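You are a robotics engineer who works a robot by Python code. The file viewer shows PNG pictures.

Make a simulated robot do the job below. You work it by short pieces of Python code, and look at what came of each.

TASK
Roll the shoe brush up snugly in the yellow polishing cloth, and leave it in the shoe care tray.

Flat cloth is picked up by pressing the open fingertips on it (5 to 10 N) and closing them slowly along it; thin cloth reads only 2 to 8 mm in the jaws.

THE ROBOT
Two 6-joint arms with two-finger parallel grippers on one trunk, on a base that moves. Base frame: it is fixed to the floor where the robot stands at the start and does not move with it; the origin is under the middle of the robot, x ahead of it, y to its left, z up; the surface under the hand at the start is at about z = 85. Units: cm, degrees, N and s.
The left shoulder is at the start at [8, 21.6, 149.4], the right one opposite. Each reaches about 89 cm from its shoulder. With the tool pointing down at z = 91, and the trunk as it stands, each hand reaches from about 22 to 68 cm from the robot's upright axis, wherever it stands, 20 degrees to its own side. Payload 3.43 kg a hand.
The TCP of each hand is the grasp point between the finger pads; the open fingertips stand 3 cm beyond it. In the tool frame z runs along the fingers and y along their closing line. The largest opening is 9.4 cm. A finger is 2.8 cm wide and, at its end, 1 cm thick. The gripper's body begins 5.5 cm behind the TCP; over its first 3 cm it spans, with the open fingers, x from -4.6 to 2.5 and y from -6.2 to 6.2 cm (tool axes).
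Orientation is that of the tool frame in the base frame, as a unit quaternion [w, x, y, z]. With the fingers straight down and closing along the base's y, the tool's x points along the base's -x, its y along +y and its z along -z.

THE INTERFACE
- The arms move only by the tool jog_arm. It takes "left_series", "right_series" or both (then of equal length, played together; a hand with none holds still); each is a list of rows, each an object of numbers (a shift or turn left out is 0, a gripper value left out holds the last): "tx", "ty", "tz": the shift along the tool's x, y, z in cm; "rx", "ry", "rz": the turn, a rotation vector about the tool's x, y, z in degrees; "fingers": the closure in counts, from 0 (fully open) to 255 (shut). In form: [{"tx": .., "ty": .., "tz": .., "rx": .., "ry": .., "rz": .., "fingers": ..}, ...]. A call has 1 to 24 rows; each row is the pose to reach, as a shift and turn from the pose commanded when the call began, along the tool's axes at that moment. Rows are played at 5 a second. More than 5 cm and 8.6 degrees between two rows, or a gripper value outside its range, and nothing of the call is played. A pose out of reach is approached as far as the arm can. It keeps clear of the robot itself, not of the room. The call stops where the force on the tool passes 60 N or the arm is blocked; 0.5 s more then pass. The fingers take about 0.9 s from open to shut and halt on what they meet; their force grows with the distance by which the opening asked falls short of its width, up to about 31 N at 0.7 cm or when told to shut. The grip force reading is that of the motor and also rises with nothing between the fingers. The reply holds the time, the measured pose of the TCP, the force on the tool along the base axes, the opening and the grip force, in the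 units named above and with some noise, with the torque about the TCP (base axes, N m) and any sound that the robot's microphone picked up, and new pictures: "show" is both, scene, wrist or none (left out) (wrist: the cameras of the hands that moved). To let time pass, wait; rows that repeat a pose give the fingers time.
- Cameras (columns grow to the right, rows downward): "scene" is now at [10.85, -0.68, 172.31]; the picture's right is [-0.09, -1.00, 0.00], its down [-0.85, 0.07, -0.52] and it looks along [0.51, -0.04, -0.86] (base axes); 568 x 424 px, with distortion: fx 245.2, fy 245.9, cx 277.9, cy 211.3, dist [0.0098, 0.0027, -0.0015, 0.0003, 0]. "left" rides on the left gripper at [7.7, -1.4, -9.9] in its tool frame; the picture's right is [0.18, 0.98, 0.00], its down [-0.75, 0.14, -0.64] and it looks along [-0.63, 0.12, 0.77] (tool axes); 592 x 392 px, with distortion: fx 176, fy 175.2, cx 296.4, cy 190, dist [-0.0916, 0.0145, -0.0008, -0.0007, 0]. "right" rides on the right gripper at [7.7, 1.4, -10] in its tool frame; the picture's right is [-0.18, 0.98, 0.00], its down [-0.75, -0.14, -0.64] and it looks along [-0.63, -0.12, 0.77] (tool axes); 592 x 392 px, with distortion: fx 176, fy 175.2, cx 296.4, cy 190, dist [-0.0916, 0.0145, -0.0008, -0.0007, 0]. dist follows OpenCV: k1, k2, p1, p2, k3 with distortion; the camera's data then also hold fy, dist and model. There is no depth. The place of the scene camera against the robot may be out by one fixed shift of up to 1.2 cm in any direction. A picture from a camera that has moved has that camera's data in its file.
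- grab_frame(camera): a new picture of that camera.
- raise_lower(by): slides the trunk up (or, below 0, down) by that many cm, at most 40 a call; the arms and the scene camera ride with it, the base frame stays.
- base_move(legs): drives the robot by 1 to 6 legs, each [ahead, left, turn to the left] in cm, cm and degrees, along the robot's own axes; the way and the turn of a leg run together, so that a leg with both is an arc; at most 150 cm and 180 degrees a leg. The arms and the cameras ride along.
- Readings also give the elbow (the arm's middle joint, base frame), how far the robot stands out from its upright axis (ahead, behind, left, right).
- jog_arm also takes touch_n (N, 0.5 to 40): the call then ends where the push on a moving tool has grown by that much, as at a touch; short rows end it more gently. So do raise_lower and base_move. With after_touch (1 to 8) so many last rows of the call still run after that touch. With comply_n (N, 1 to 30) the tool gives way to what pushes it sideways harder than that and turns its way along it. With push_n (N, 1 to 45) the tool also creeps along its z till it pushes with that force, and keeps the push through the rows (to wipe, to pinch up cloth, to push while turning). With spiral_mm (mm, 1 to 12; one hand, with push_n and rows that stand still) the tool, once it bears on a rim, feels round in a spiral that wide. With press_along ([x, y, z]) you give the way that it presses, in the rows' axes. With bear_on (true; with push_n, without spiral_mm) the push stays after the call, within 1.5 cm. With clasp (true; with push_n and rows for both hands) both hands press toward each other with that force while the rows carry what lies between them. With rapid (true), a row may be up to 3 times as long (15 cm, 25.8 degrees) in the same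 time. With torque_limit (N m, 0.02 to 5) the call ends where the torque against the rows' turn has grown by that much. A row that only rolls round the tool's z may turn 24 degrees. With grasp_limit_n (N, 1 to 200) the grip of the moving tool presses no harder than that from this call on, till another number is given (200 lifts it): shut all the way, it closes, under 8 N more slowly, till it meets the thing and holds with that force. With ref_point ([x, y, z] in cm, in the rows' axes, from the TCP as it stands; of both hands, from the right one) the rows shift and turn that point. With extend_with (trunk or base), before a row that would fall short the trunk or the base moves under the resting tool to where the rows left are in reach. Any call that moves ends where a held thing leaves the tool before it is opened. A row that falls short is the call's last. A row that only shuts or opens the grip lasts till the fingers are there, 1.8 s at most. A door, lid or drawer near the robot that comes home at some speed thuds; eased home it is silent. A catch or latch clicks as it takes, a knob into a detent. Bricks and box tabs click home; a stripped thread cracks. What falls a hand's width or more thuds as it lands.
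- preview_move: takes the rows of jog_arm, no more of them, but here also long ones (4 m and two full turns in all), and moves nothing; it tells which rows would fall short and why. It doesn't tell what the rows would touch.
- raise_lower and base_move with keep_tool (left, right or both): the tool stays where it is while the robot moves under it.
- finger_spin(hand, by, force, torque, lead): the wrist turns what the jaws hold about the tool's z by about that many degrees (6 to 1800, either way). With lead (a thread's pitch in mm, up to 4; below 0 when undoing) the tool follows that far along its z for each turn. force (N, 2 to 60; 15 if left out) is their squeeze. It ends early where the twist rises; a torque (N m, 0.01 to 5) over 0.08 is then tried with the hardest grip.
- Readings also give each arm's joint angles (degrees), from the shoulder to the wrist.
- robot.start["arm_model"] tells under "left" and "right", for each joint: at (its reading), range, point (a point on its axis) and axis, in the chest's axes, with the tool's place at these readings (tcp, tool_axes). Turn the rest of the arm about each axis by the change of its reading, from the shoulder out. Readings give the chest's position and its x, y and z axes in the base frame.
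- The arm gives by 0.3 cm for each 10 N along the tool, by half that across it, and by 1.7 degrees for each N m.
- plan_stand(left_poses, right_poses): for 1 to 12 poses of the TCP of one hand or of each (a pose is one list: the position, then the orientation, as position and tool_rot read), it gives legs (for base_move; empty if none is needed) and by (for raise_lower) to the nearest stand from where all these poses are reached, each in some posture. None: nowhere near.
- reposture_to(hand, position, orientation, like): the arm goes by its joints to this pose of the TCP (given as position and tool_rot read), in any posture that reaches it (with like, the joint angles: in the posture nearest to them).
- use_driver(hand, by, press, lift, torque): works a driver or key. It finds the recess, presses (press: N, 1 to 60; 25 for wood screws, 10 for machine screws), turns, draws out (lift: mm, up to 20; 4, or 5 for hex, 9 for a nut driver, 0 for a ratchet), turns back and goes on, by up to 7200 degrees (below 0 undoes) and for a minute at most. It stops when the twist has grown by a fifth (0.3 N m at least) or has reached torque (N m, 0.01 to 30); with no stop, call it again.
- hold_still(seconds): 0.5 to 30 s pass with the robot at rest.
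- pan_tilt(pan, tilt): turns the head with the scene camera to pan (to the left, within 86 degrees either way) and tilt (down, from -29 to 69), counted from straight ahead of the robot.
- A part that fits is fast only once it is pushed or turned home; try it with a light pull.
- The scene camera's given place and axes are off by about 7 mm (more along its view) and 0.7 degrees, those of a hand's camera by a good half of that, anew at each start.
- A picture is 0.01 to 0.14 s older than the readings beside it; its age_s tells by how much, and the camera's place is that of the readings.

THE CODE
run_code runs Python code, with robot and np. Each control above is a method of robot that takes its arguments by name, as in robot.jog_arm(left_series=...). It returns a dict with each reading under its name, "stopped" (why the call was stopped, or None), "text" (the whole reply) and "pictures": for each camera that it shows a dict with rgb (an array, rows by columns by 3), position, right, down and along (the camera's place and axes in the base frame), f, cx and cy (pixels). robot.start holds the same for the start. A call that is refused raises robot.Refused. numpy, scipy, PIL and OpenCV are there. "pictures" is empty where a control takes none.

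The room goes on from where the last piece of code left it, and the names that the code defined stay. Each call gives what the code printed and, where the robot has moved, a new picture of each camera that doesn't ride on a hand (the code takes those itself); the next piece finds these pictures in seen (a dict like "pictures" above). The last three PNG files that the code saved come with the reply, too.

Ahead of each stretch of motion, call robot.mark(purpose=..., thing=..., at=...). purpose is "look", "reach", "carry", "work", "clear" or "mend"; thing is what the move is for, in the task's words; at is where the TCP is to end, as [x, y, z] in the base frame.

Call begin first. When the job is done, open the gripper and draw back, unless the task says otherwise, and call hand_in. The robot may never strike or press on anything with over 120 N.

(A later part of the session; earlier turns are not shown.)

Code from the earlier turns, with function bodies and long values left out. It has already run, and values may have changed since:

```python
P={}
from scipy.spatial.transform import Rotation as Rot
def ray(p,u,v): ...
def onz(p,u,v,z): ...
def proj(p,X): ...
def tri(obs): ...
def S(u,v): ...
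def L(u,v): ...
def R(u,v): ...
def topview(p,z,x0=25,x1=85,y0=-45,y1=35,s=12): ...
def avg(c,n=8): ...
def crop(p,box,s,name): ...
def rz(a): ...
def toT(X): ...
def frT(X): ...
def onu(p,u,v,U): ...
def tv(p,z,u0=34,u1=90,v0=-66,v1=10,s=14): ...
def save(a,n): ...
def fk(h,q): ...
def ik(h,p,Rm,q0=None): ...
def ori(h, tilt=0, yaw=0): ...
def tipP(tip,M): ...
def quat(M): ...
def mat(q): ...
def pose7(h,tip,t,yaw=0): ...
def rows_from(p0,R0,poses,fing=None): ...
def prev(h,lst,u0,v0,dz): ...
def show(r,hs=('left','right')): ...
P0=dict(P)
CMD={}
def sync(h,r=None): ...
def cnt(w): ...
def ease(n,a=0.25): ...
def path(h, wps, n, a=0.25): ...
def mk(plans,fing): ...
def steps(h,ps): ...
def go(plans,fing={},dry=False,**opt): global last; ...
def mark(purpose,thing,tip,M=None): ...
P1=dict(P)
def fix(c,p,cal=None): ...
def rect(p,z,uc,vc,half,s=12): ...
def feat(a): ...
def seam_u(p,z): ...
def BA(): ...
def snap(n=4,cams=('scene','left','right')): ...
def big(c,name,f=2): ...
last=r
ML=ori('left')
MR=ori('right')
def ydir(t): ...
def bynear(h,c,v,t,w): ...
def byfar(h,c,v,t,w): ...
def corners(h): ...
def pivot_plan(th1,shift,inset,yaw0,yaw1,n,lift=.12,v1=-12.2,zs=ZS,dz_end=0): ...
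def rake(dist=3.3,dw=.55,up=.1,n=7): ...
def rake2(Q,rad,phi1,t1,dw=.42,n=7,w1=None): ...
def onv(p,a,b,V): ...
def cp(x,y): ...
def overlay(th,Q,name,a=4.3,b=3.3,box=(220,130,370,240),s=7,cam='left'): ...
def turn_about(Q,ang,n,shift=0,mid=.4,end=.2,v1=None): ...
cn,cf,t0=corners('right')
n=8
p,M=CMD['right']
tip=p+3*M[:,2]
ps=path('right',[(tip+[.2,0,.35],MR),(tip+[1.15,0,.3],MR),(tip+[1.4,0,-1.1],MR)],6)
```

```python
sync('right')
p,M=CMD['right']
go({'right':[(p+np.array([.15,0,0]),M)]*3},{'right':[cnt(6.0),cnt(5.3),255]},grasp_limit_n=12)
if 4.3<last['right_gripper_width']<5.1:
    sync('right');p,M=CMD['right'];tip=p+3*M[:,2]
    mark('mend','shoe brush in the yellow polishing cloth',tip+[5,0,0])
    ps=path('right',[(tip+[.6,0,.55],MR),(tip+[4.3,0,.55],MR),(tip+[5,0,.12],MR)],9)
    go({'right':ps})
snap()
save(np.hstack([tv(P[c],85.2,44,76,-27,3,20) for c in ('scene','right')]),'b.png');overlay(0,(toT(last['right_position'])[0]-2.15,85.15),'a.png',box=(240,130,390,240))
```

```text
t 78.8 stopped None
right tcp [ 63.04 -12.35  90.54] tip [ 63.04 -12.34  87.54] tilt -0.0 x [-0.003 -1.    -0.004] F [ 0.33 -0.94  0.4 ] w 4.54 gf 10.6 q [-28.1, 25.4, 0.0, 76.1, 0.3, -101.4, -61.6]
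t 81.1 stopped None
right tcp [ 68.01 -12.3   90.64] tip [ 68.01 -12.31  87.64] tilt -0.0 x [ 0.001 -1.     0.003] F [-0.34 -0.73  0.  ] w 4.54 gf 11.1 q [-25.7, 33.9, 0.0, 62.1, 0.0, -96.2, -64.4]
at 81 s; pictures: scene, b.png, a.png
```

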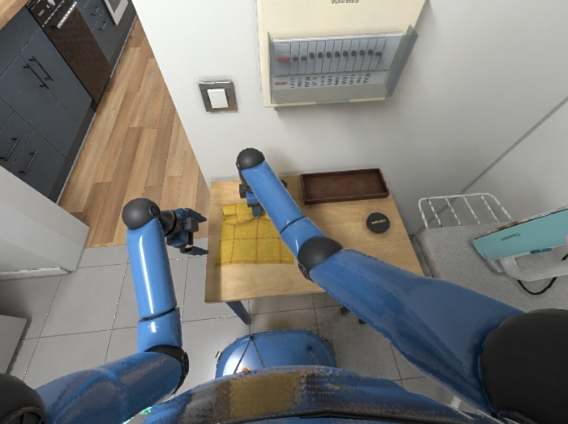

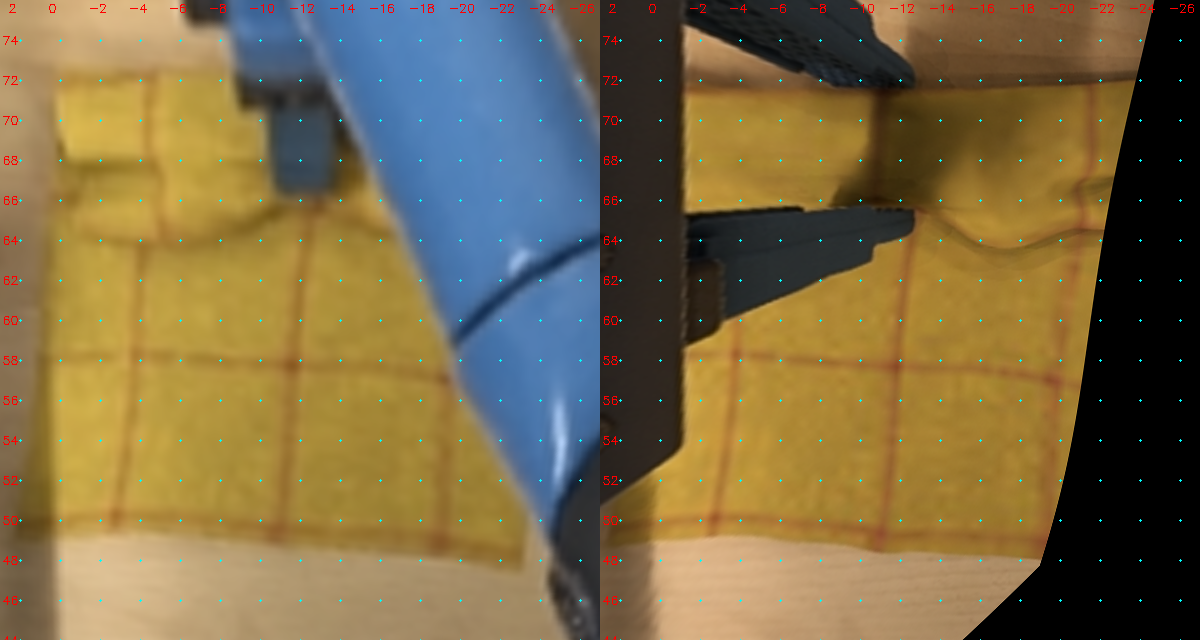

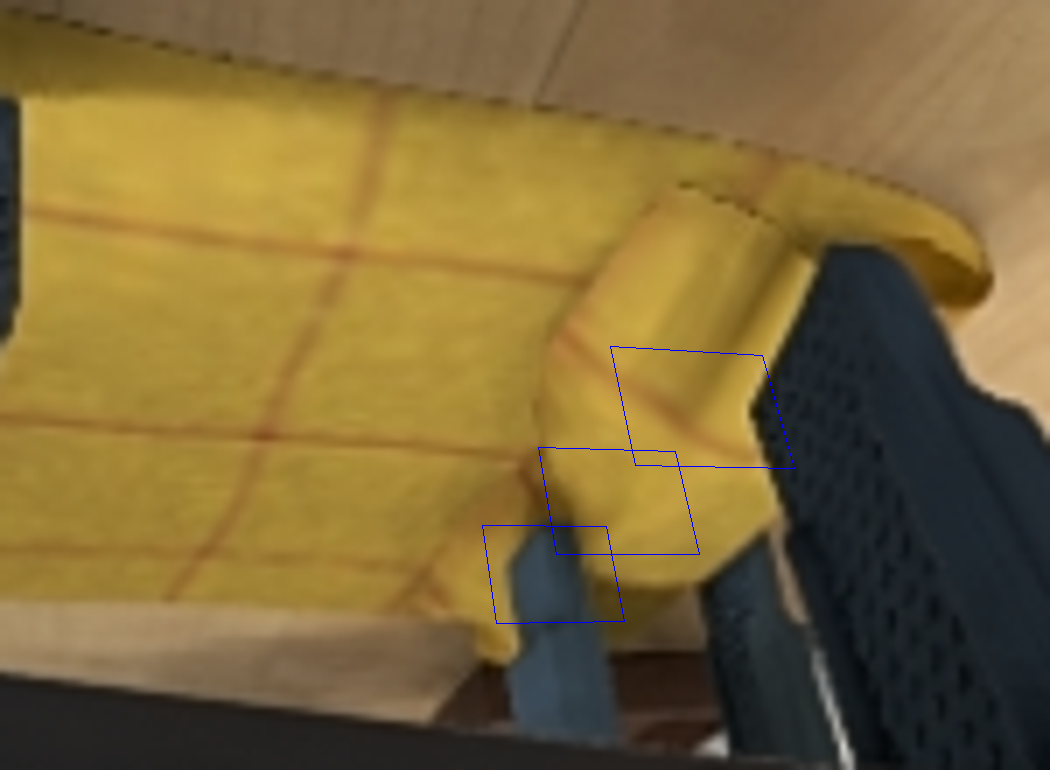

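```python
sync('right');sync('left')
p,M=CMD['right'];tr=p+3*M[:,2]
mark('reach','yellow polishing cloth',(50.15,-18.8,85.75))
n=17
pr=[CMD['right']]*2+path('right',[(tr+[-.1,0,1.9],MR),((62,-14.5,90.3),ori('right',3)),((52,-18.4,88),ori('right',2)),((50.15,-18.8,85.75),MR)],n)
pl=path('left',[((52.5,-2.6,88),ori('left',3)),((51.35,-3.7,85.85),ML)],11);pl=[CMD['left']]*(n+2-11)+pl
fr=[cnt(5.3),cnt(6.0)]+[cnt(6.0)]*8+list(np.linspace(cnt(5.4),cnt(3.4),5))+[cnt(3.4)]*4
fl=[0]*8+list(np.linspace(cnt(8.6),cnt(3.4),8))+[cnt(3.4)]*3
print(len(pr),len(fr),len(pl),len(fl),steps('left',pl),steps('right',pr))
go({'right':pr,'left':pl},{'right':fr,'left':fl})
print(corners('left'),corners('right'))
snap()
save(np.hstack([tv(P[c],85.25,44,74,-27,3,20) for c in ('scene','left','right')]),'c.png');big('left','a.png');big('right','b.png')
```

```text
19 19 19 19 (np.float64(1.49), np.float64(3.06)) (np.float64(2.08), np.float64(0.8))
t 86.4 stopped None
right tcp [ 50.15 -18.84  88.82] tip [ 50.16 -18.84  85.82] tilt 0.3 x [ 0.001 -1.    -0.001] F [-0.13 -0.07  0.8 ] w 3.41 gf 0.1 q [-28.8, 1.8, 0.0, 105.4, 0.0, -107.0, -61.3]
left tcp [51.4  -3.7  88.68] tip [51.39 -3.69 85.68] tilt -0.1 x [-0.001  1.     0.003] F [ 0.82 -0.05  0.  ] w 3.41 gf 0.0 q [-17.7, -0.5, 0.0, 107.9, -0.2, -107.6, -72.2]
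(array([49.69, -3.69, 85.68]), array([53.1 , -3.68, 85.68]), np.float64(-0.1)) (array([ 48.45, -18.84,  85.81]), array([ 51.86, -18.84,  85.83]), np.float64(0.3))
at 86 s; pictures: scene, c.png, a.png, b.png
```

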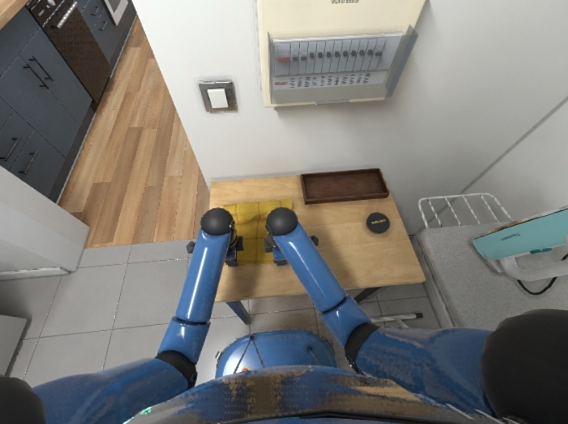

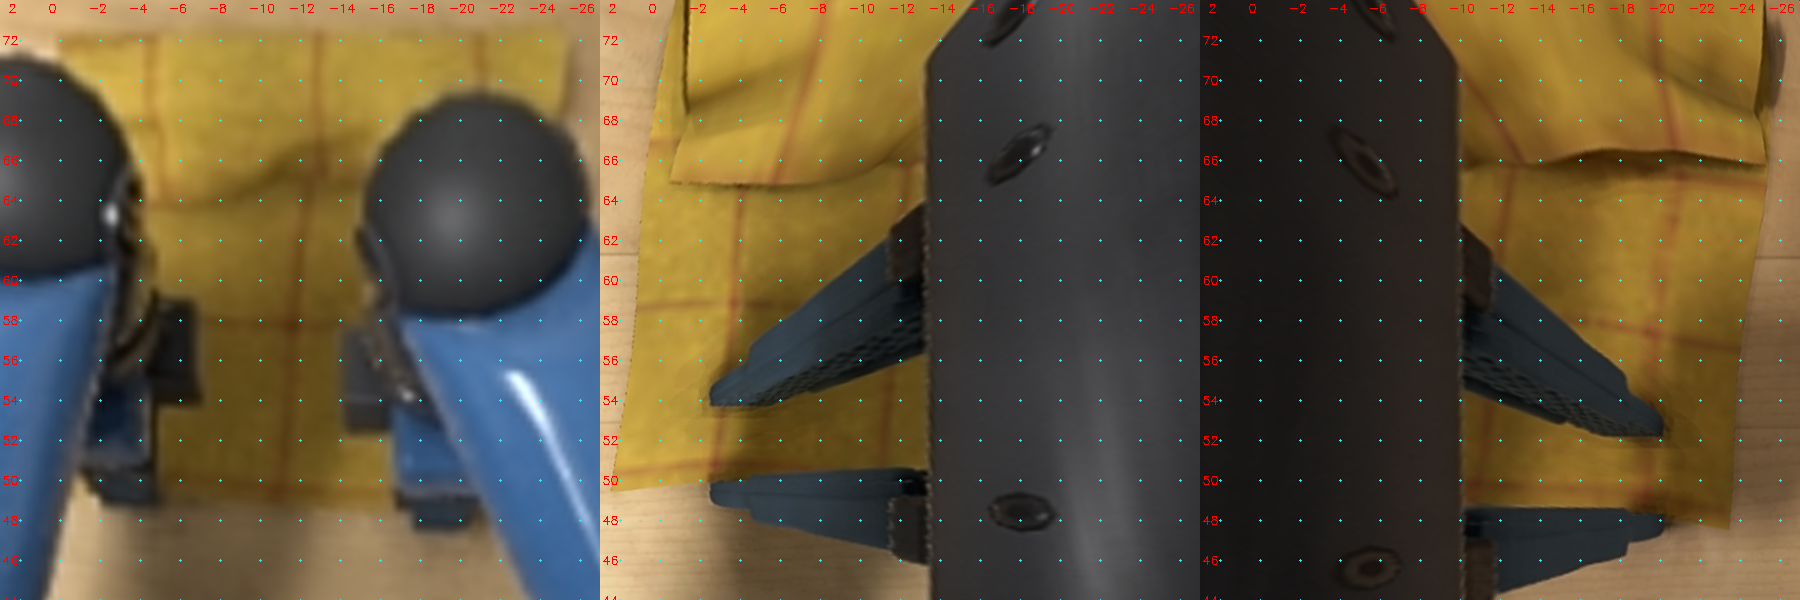

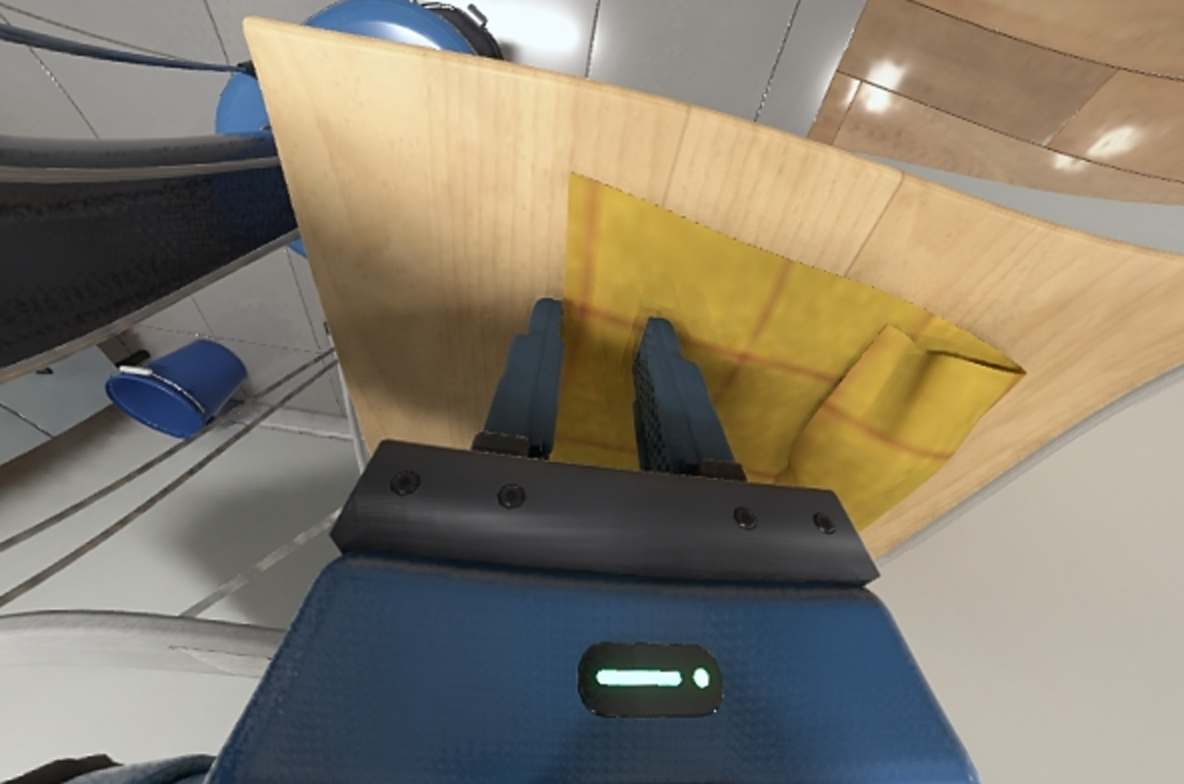

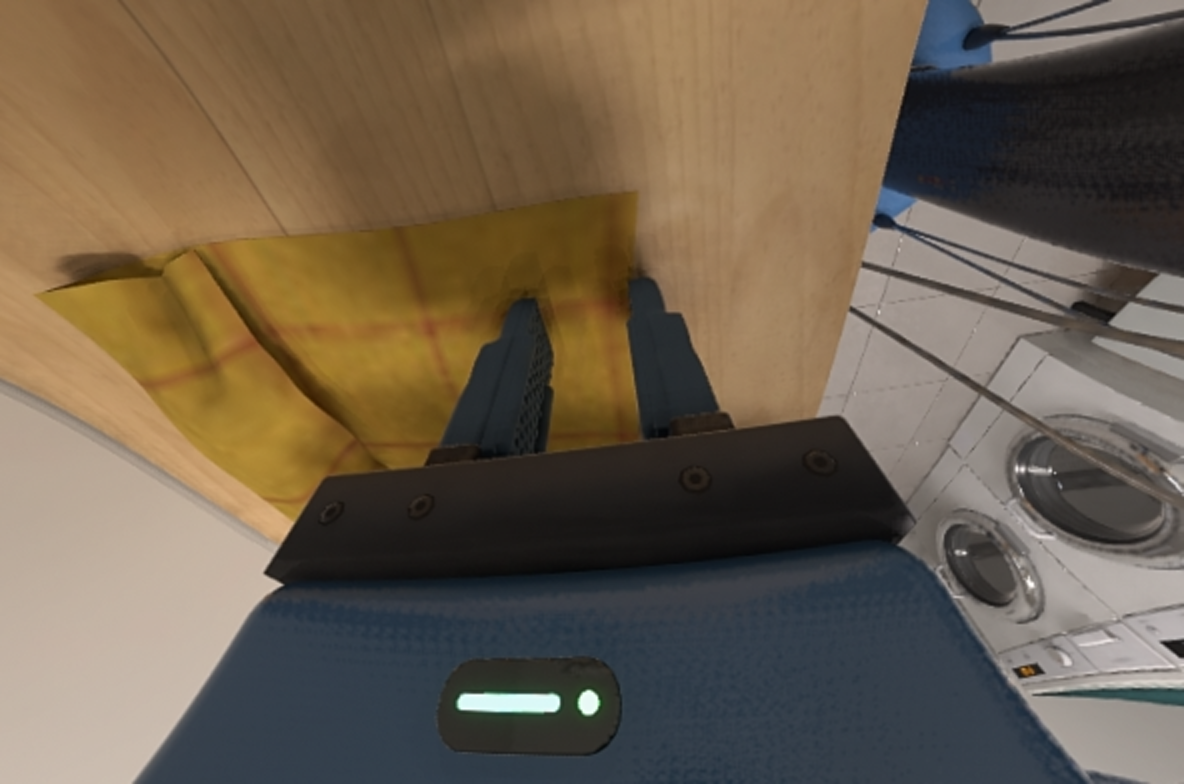

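```python
sync('right');sync('left')
mark('reach','yellow polishing cloth',(52.2,-18.8,85.1))
plans={};ws=[3.4]*5+list(np.linspace(3.0,0.4,8))+[0,0,0]
for h,M,du in (('left',ML,.7),('right',MR,.5)):
    p0=CMD[h][0].copy();ps=[]
    zt=88.3
    for i in range(len(ws)):
        p=p0.copy();k=min(1,(i+1)/2);p[0]+=du*min(1,(i+1)/1.5);p[2]=p0[2]+(zt-p0[2])*k
        wl=ws[max(0,i-1)];p[0]+=(3.4-max(wl,.3))/2
        ps.append((p,M))
    plans[h]=ps
f=[cnt(w) for w in ws]
go(plans,{'left':f,'right':f},push_n=7,grasp_limit_n=22)
snap()
big('right','a.png');big('left','b.png');save(np.hstack([tv(P[c],85.25,44,74,-27,3,20) for c in ('scene','left','right')]),'c.png')
```

```text
t 90.3 stopped None
left tcp [53.5  -3.81 88.07] tip [53.5  -3.82 85.07] tilt -0.0 x [ 0.004  1.    -0.003] F [-2.64 -0.74  7.  ] w 0.6 gf 19.6 q [-16.5, 2.6, 0.0, 103.1, 0.2, -105.8, -73.6]
right tcp [ 52.1  -18.89  88.08] tip [ 52.09 -18.88  85.08] tilt -0.3 x [-0.002 -1.    -0.004] F [-1.32  1.46  6.7 ] w 0.21 gf 18.2 q [-27.1, 4.7, 0.0, 100.6, 0.3, -105.6, -62.7]
at 90 s; pictures: scene, a.png, b.png, c.png
```

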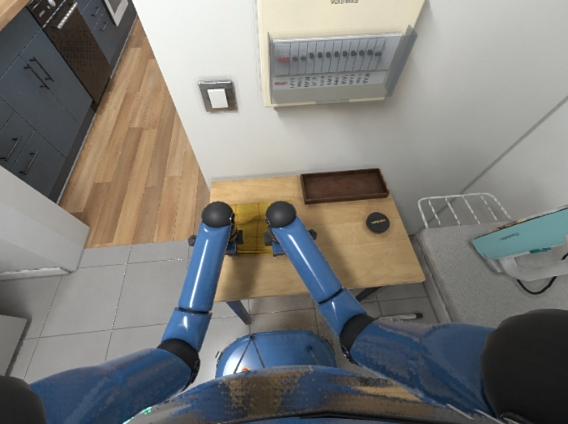

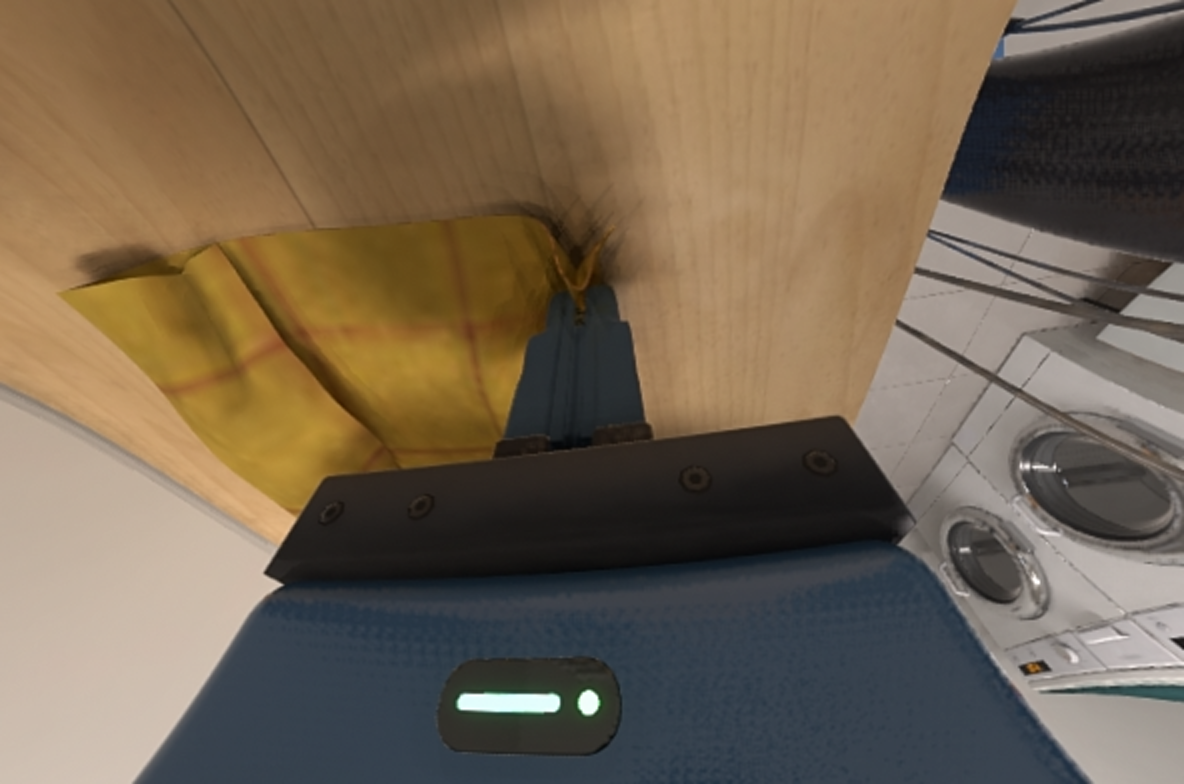

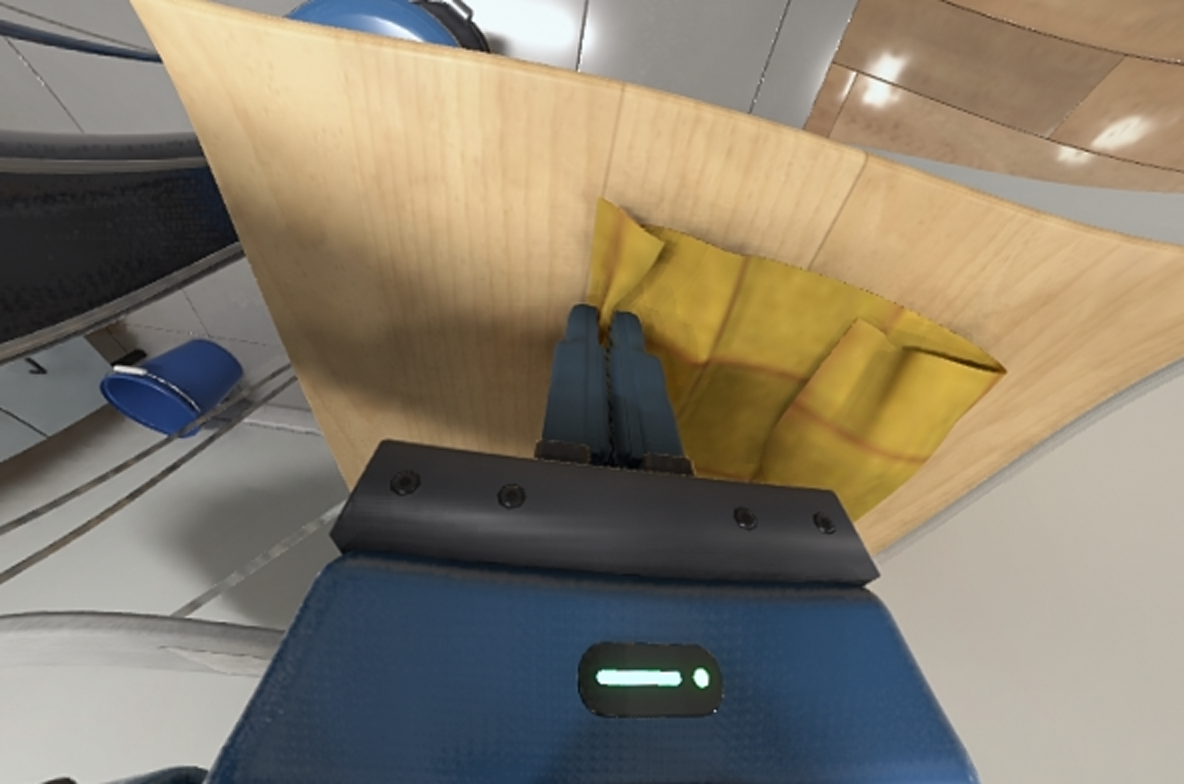

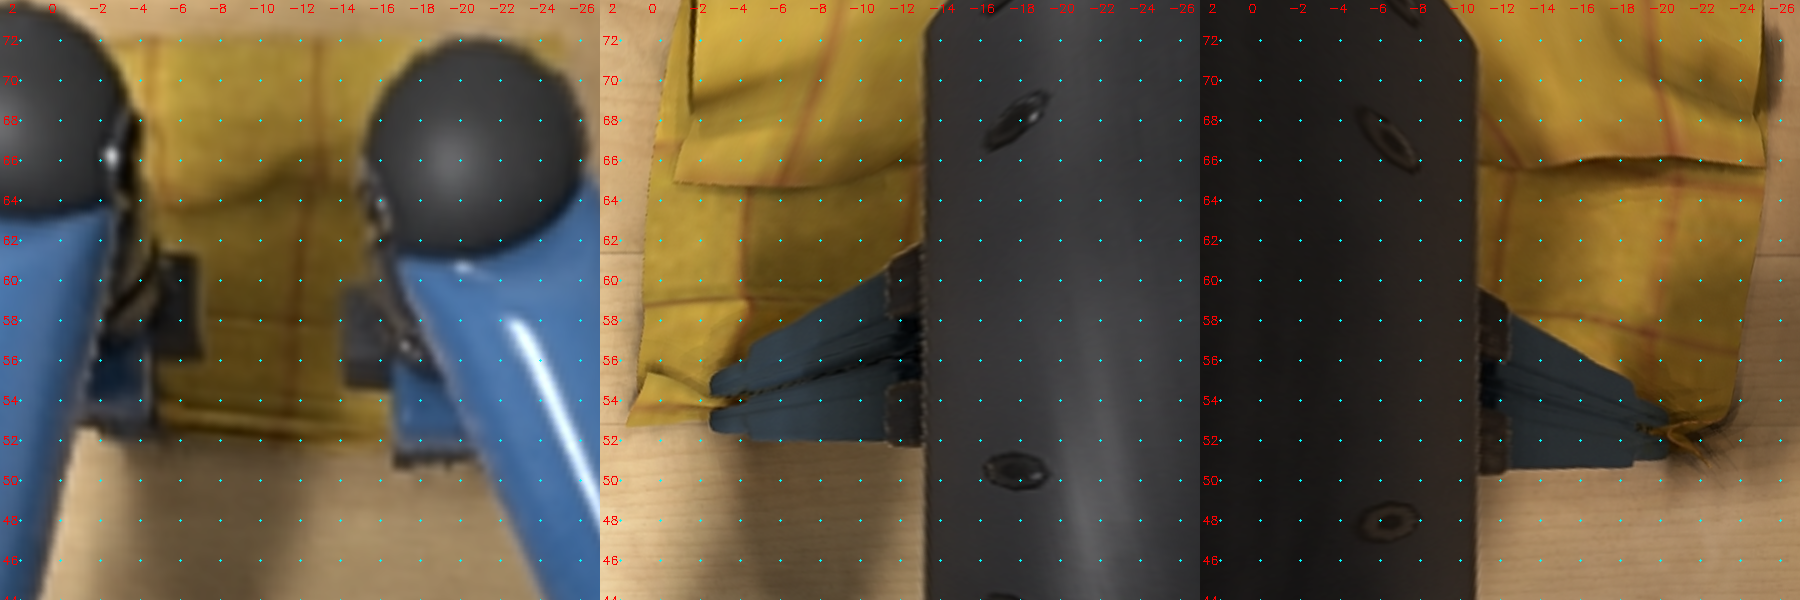

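```python
sync('right');sync('left')
for h in CMD: CMD[h]=(CMD[h][0]-np.array([0,0,.15]),CMD[h][1])
plans={}
for h,v,Lm in (('left',-3.85,12.2),('right',-18.9,13.6)):
    w=[]
    for a,t,sl in ((12,6,.4),(35,15,.8),(62,19,.9),(88,17,.9)):
        R_=Lm-sl;w.append(((65.75-R_*np.cos(np.radians(a)),v,85.15+R_*np.sin(np.radians(a))),t))
    for a,t,sl in ((60,14,.8),(30,9,.7),(5,4,.7)):
        R_=Lm-3.65-sl;w.append(((65.7+R_*np.cos(np.radians(a)),v,88.8+R_*np.sin(np.radians(a))),t))
    plans[h]=path(h,[(t,ori(h,a)) for t,a in w],24,a=.2)
    wr=np.array([p-20.5*M[:,2] for p,M in plans[h]]);print(h,'wrist centre (u,z)',wr[12:,[0,2]].round(1).tolist())
mark('work','yellow polishing cloth',plans['right'][-1][0]+3*plans['right'][-1][1][:,2])
go(plans,dry=True)
```

```text
left wrist centre (u,z) [[56.7, 118.7], [58.3, 118.9], [60.1, 118.9], [62.0, 118.7], [63.7, 118.4], [65.6, 117.8], [67.4, 116.9], [69.0, 115.8], [70.2, 114.8], [71.1, 114.0], [71.6, 113.3], [71.9, 112.9]]
right wrist centre (u,z) [[56.9, 120.1], [58.7, 120.3], [60.8, 120.2], [62.8, 119.9], [64.7, 119.5], [66.8, 118.8], [68.7, 117.7], [70.3, 116.4], [71.6, 115.2], [72.5, 114.2], [73.0, 113.5], [73.3, 113.0]]
every row is in reach {'left': (np.float64(1.59), np.float64(2.79)), 'right': (np.float64(1.81), np.float64(2.85))}
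at 90 s; pictures: scene
```

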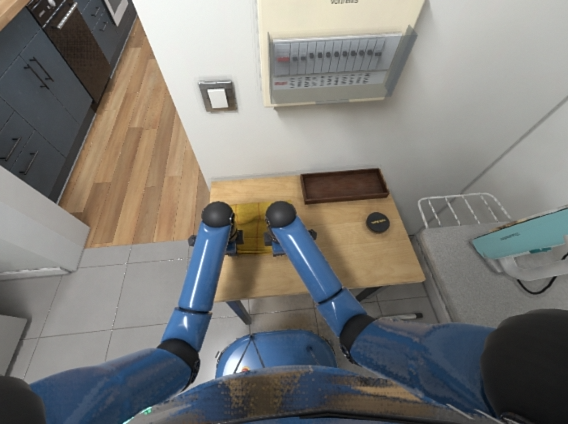

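```python
go(plans)
snap()
big('right','a.png');big('left','b.png');save(np.vstack([np.hstack([tv(P[c],z,58,80,-27,3,20) for c in ('scene','left','right')]) for z in (85.25,88.9)]),'c.png')
```

```text
t 95.5 stopped None
left tcp [73.37 -3.65 92.31] tip [73.58 -3.65 89.32] tilt 4.1 x [0. 1. 0.] F [ 0.33 -0.94  0.7 ] w 0.22 gf 18.8 q [-11.1, 32.7, 0.0, 67.2, -0.8, -95.8, -79.1]
right tcp [ 74.78 -18.76  92.56] tip [ 75.   -18.77  89.57] tilt 4.2 x [ 0.004 -1.     0.006] F [-0.78  1.51  0.1 ] w 0.21 gf 19.1 q [-17.8, 39.3, 0.0, 55.8, -1.7, -91.3, -72.5]
at 96 s; pictures: scene, a.png, b.png, c.png
```

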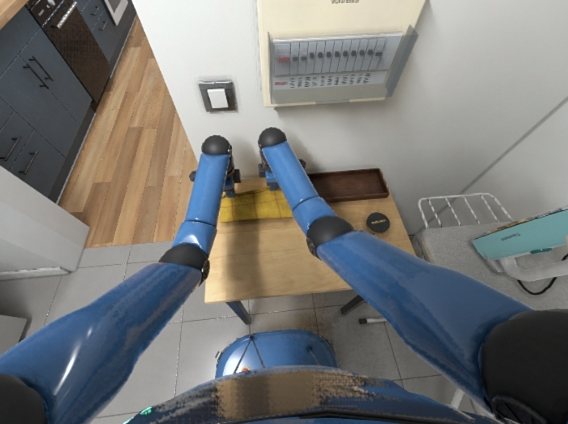

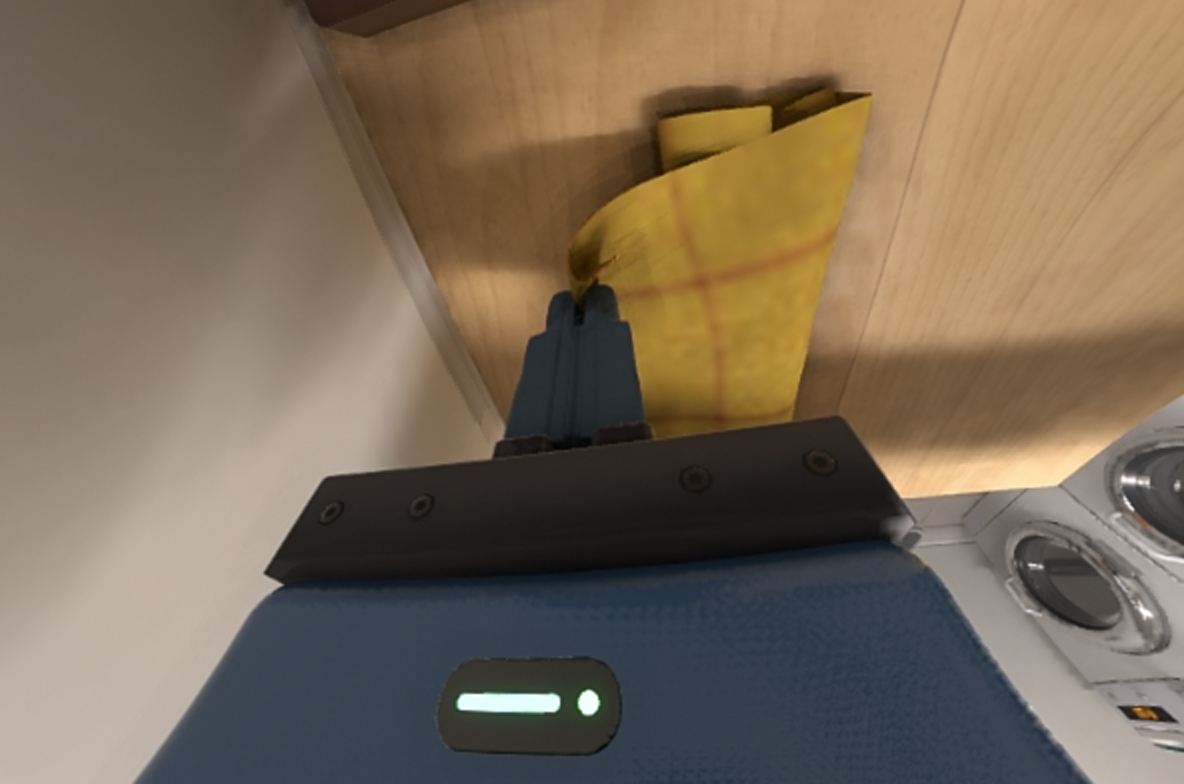

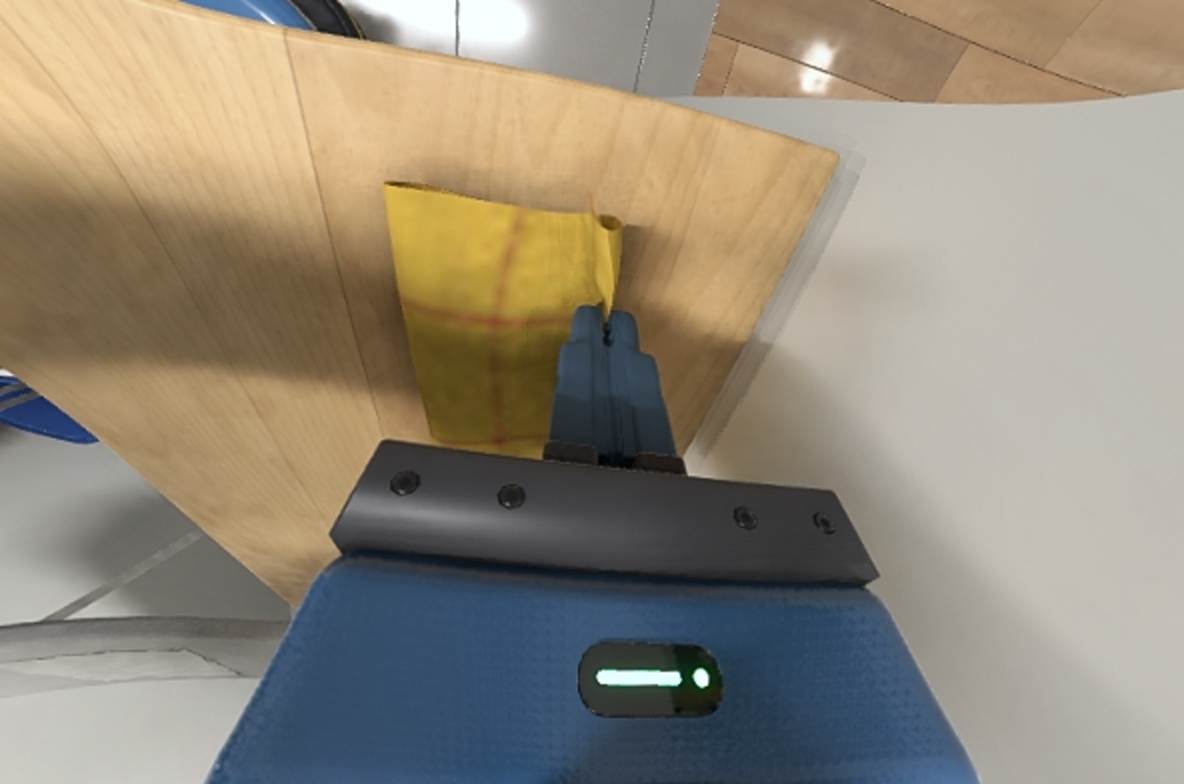

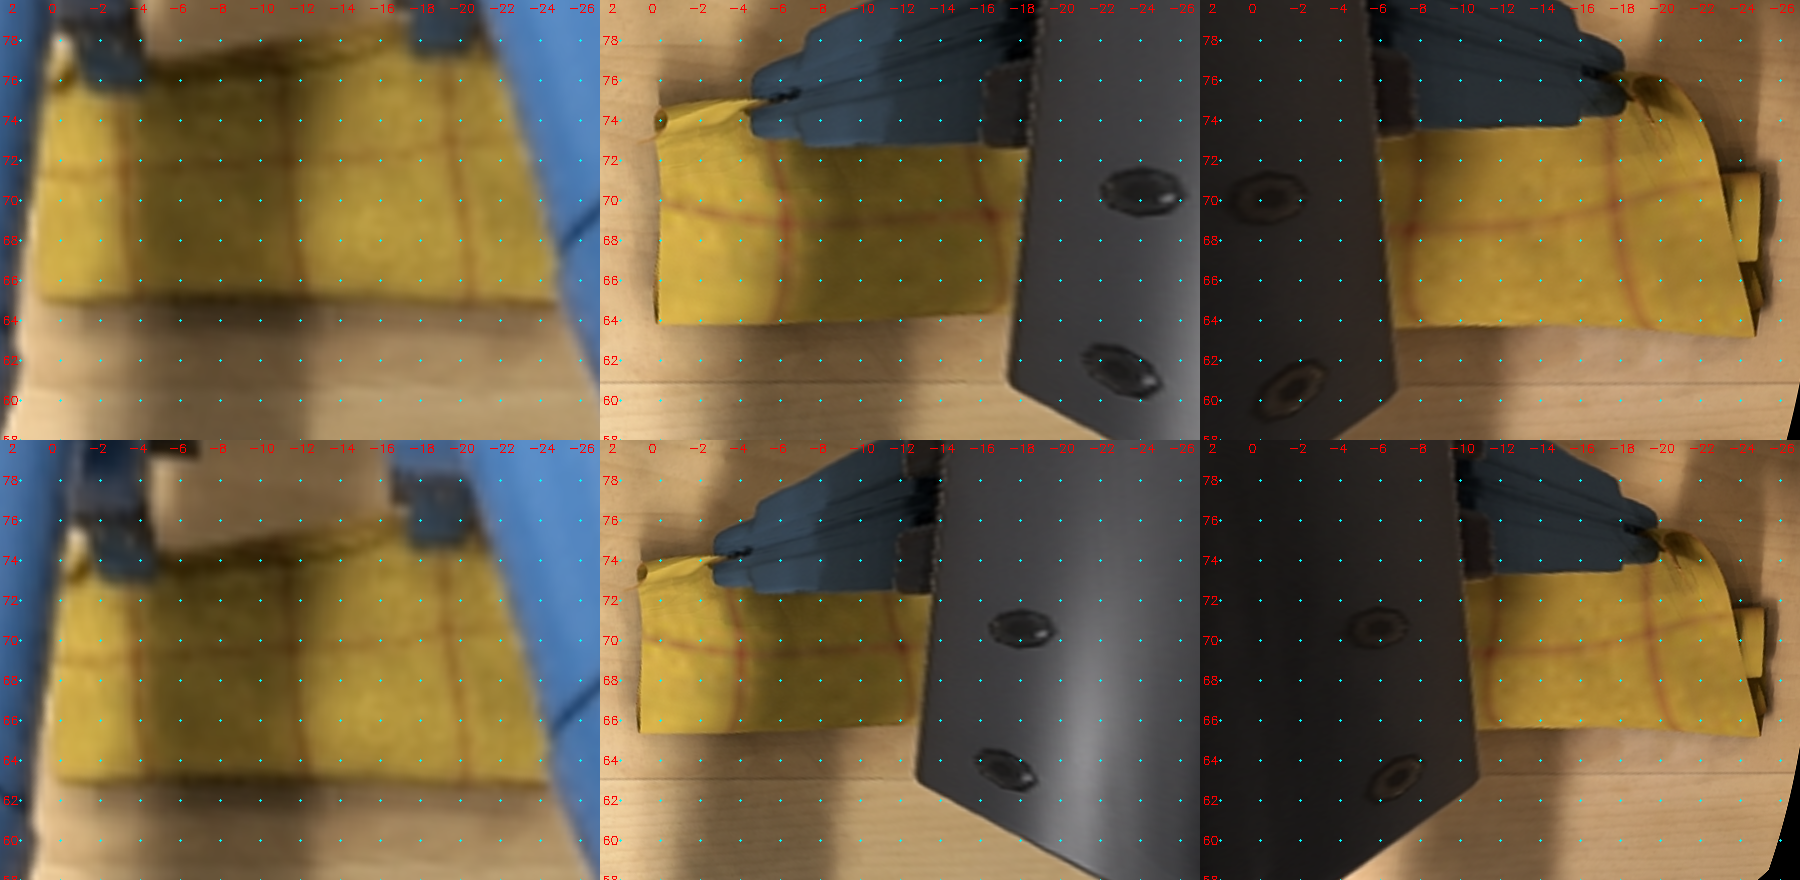

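```python
sync('right');sync('left')
plans={}
for h,v,R_ in (('left',-3.8,4.3),('right',-18.9,5.65)):
    w=[((70.4+R_*np.cos(np.radians(a)),v,88.85+R_*np.sin(np.radians(a))),t) for a,t in ((1,2),(-14,0),(-30 if h=='left' else -23,-2))]
    plans[h]=path(h,[(t,ori(h,a)) for t,a in w],8)
mark('work','yellow polishing cloth',plans['right'][-1][0]+3*plans['right'][-1][1][:,2])
go(plans)
snap()
big('right','a.png');big('left','b.png');save(np.vstack([np.hstack([tv(P[c],z,58,80,-27,3,20) for c in ('scene','left','right')]) for z in (85.25,88.9)]),'c.png')
```

```text
t 97.6 stopped None
left tcp [74.27 -3.83 89.81] tip [74.16 -3.84 86.81] tilt -2.1 x [-0.     1.    -0.004] F [ 0.75 -1.6   0.3 ] w 0.22 gf 18.0 q [-10.6, 39.5, 0.0, 50.7, 0.5, -92.1, -79.5]
right tcp [ 75.68 -18.88  89.71] tip [ 75.58 -18.88  86.71] tilt -1.9 x [-0.002 -1.    -0.001] F [-0.11  0.98  0.5 ] w 0.21 gf 18.9 q [-16.6, 48.9, 0.0, 32.5, 0.7, -83.2, -73.3]
at 98 s; pictures: scene, a.png, b.png, c.png
```

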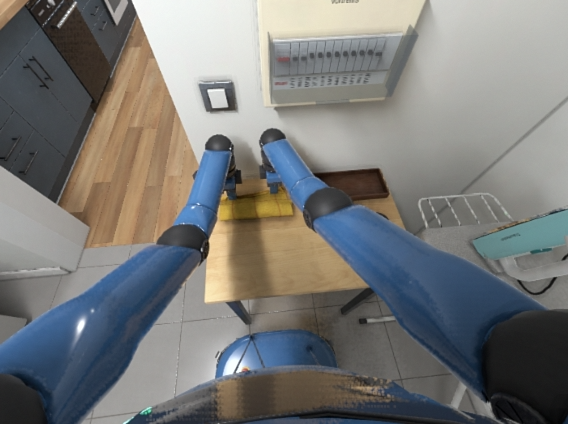

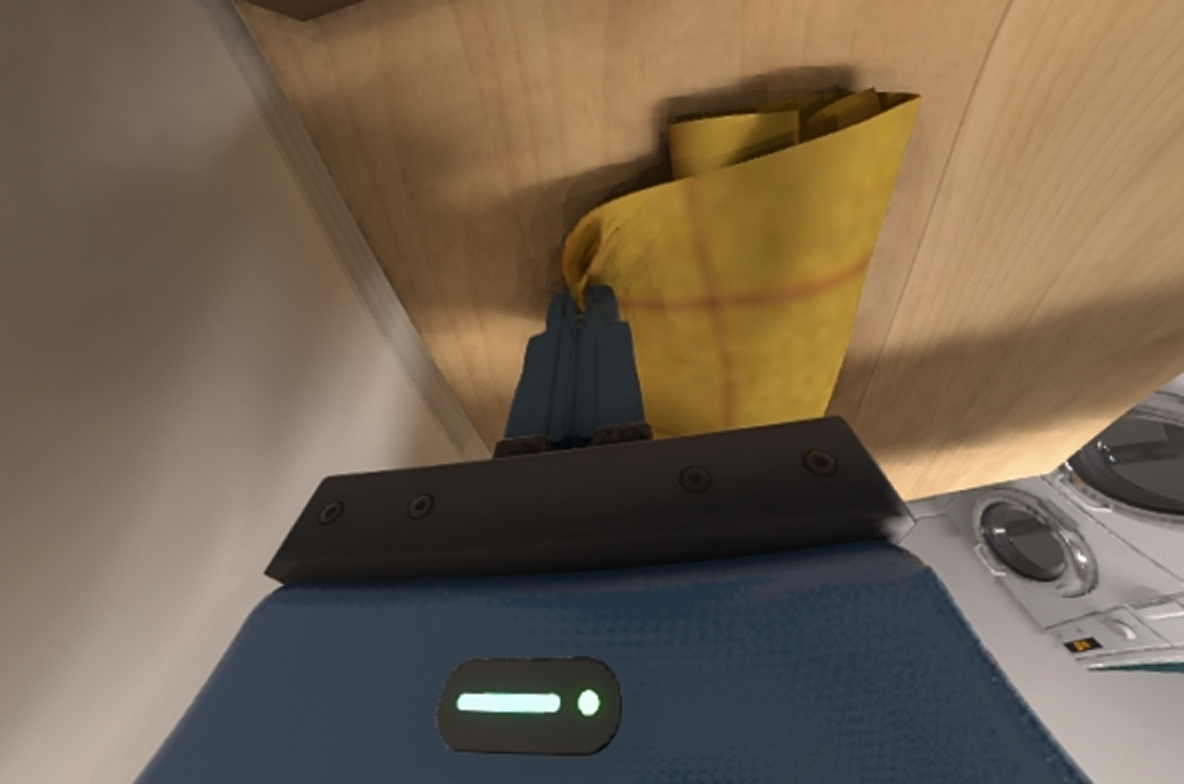

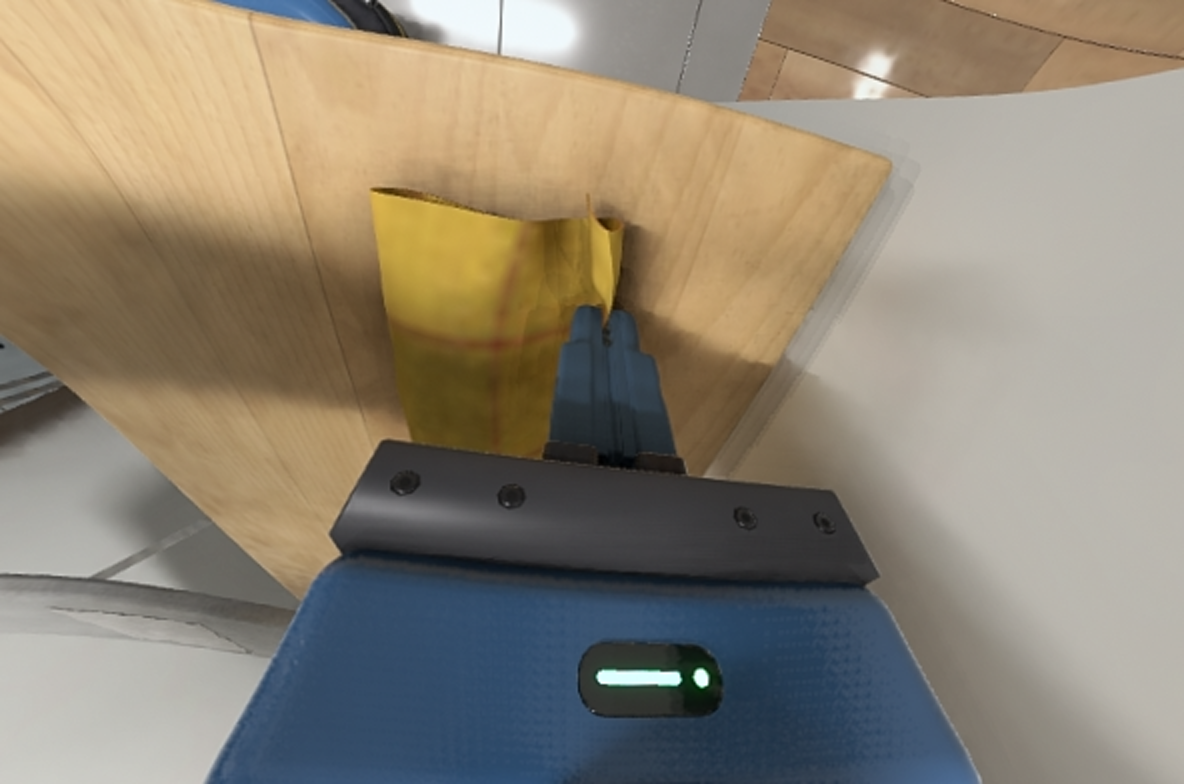

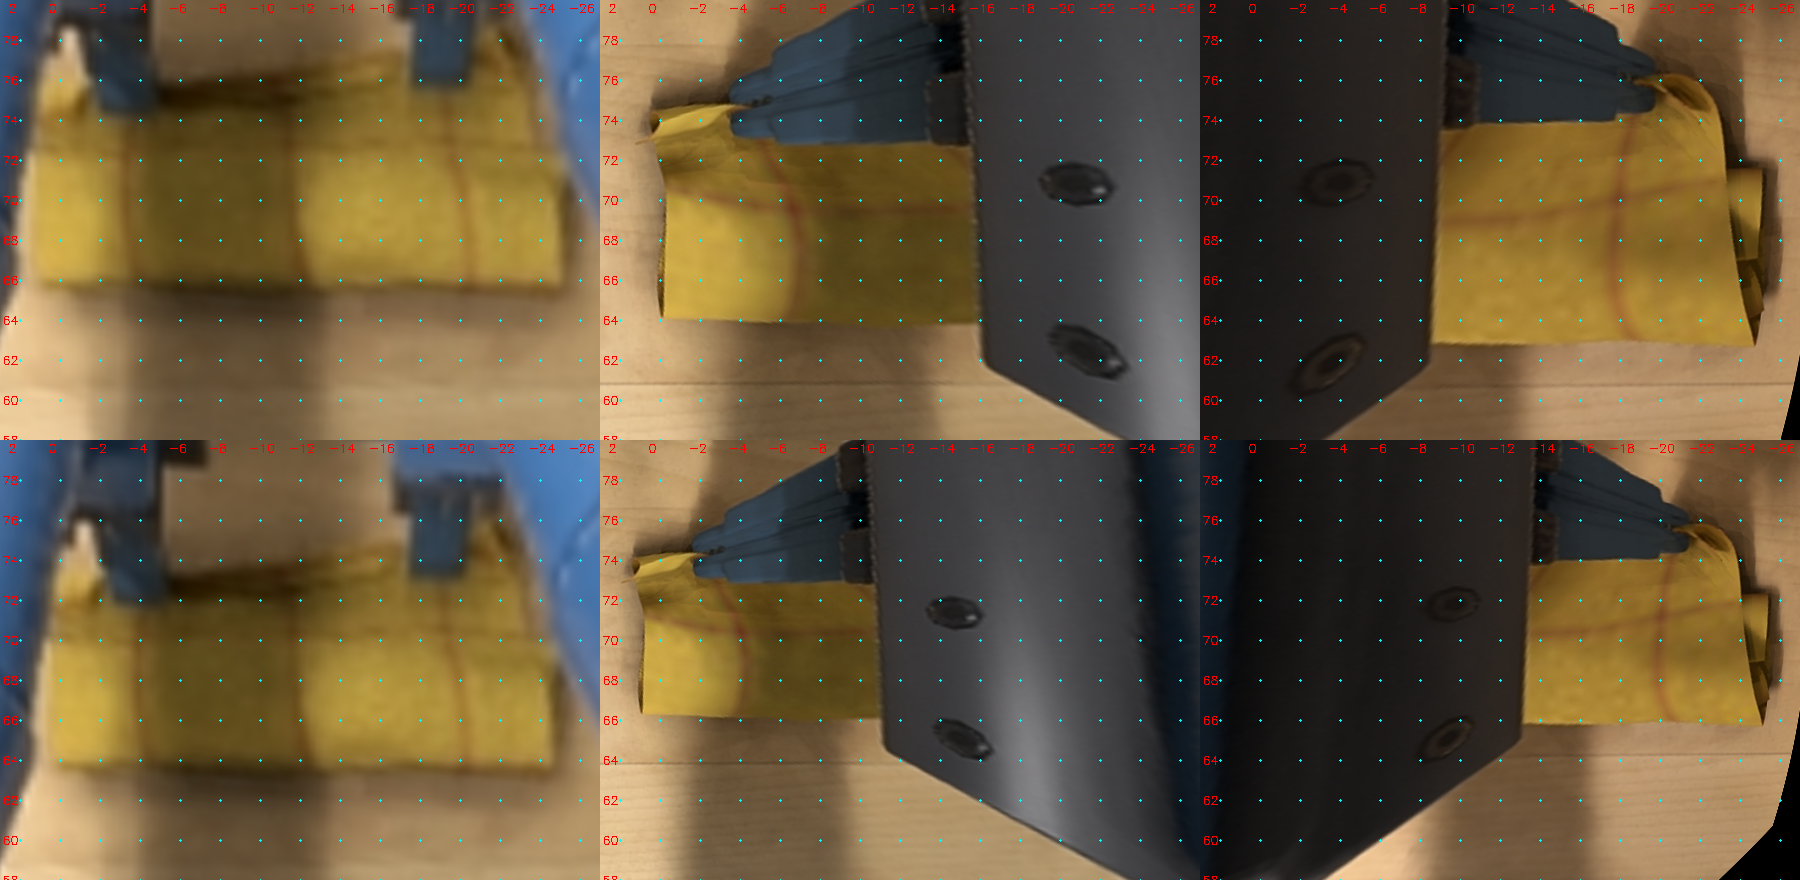

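```python
s0=fix('scene',P0['scene']);s1=fix('scene',P1['scene'])
print('switch',[toT(tri([(s0,*a),(s1,*b)])[0]) for a,b in (((173,103),(197,82)),((200,97),(233,81)))])
sync('right');sync('left')
tl=CMD['left'][0]+3*CMD['left'][1][:,2];tr=CMD['right'][0]+3*CMD['right'][1][:,2]
mark('clear','yellow polishing cloth',(68.2,-12.3,90.2))
pre={h:[CMD[h],CMD[h],(CMD[h][0]+np.array([.3,0,.1]),CMD[h][1])] for h in CMD}
n=14
Mpark=Rot.from_euler('x',-20,degrees=True).as_matrix()@ori('left',8)
pl=path('left',[(tl+[.4,0,2.2],ML),((72.5,0,91),ori('left',4)),((67.5,4.5,91.5),Mpark)],11);pl=pre['left']+pl+[pl[-1]]*(n-11)
pr=pre['right']+path('right',[(tr+[.3,0,2.4],ori('right',1)),((73.5,-17.5,90.8),ori('right',2)),((68.3,-12.3,90.1),MR)],n)
fr=[cnt(1.0),cnt(1.8),cnt(2.6)]+[cnt(2.6)]*5+list(np.linspace(cnt(3.4),cnt(7.6),6))+[cnt(7.6)]*3
fl=[cnt(1.0),cnt(1.8),cnt(2.6)]+[cnt(2.6)]*4+list(np.linspace(cnt(3.6),0,7))+[0]*3
print(len(pr),len(fr),len(pl),len(fl),steps('left',pl),steps('right',pr))
go({'right':pr,'left':pl},{'right':fr,'left':fl})
snap()
crop(P['left'],(220,110,370,240),7,'a.png');big('right','b.png');save(np.vstack([np.hstack([tv(P[c],z,58,80,-27,3,20) for c in ('scene','left','right')]) for z in (85.25,88.9)]),'c.png')
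```

```text
switch [array([ 83.77,  -0.85, 124.69]), array([ 88.97,  -9.36, 121.25])]
17 17 17 17 (np.float64(1.97), np.float64(4.49)) (np.float64(1.33), np.float64(1.17))
t 102.1 stopped None
right tcp [ 68.35 -12.32  93.02] tip [ 68.34 -12.33  90.02] tilt -0.1 x [-0.002 -1.     0.001] F [ 0.17 -0.47 -0.3 ] w 7.56 gf 0.1 q [-25.6, 34.6, 0.0, 65.2, 0.1, -99.8, -64.2]
left tcp [66.99  5.43 94.26] tip [67.43  4.42 91.47] tilt 8.8 x [ 0.003  0.941 -0.339] F [ 0.   0.  -0.1] w 9.41 gf 0.1 q [6.8, 18.4, 0.0, 91.0, 21.0, -102.4, -89.7]
at 102 s; pictures: scene, a.png, b.png, c.png
```

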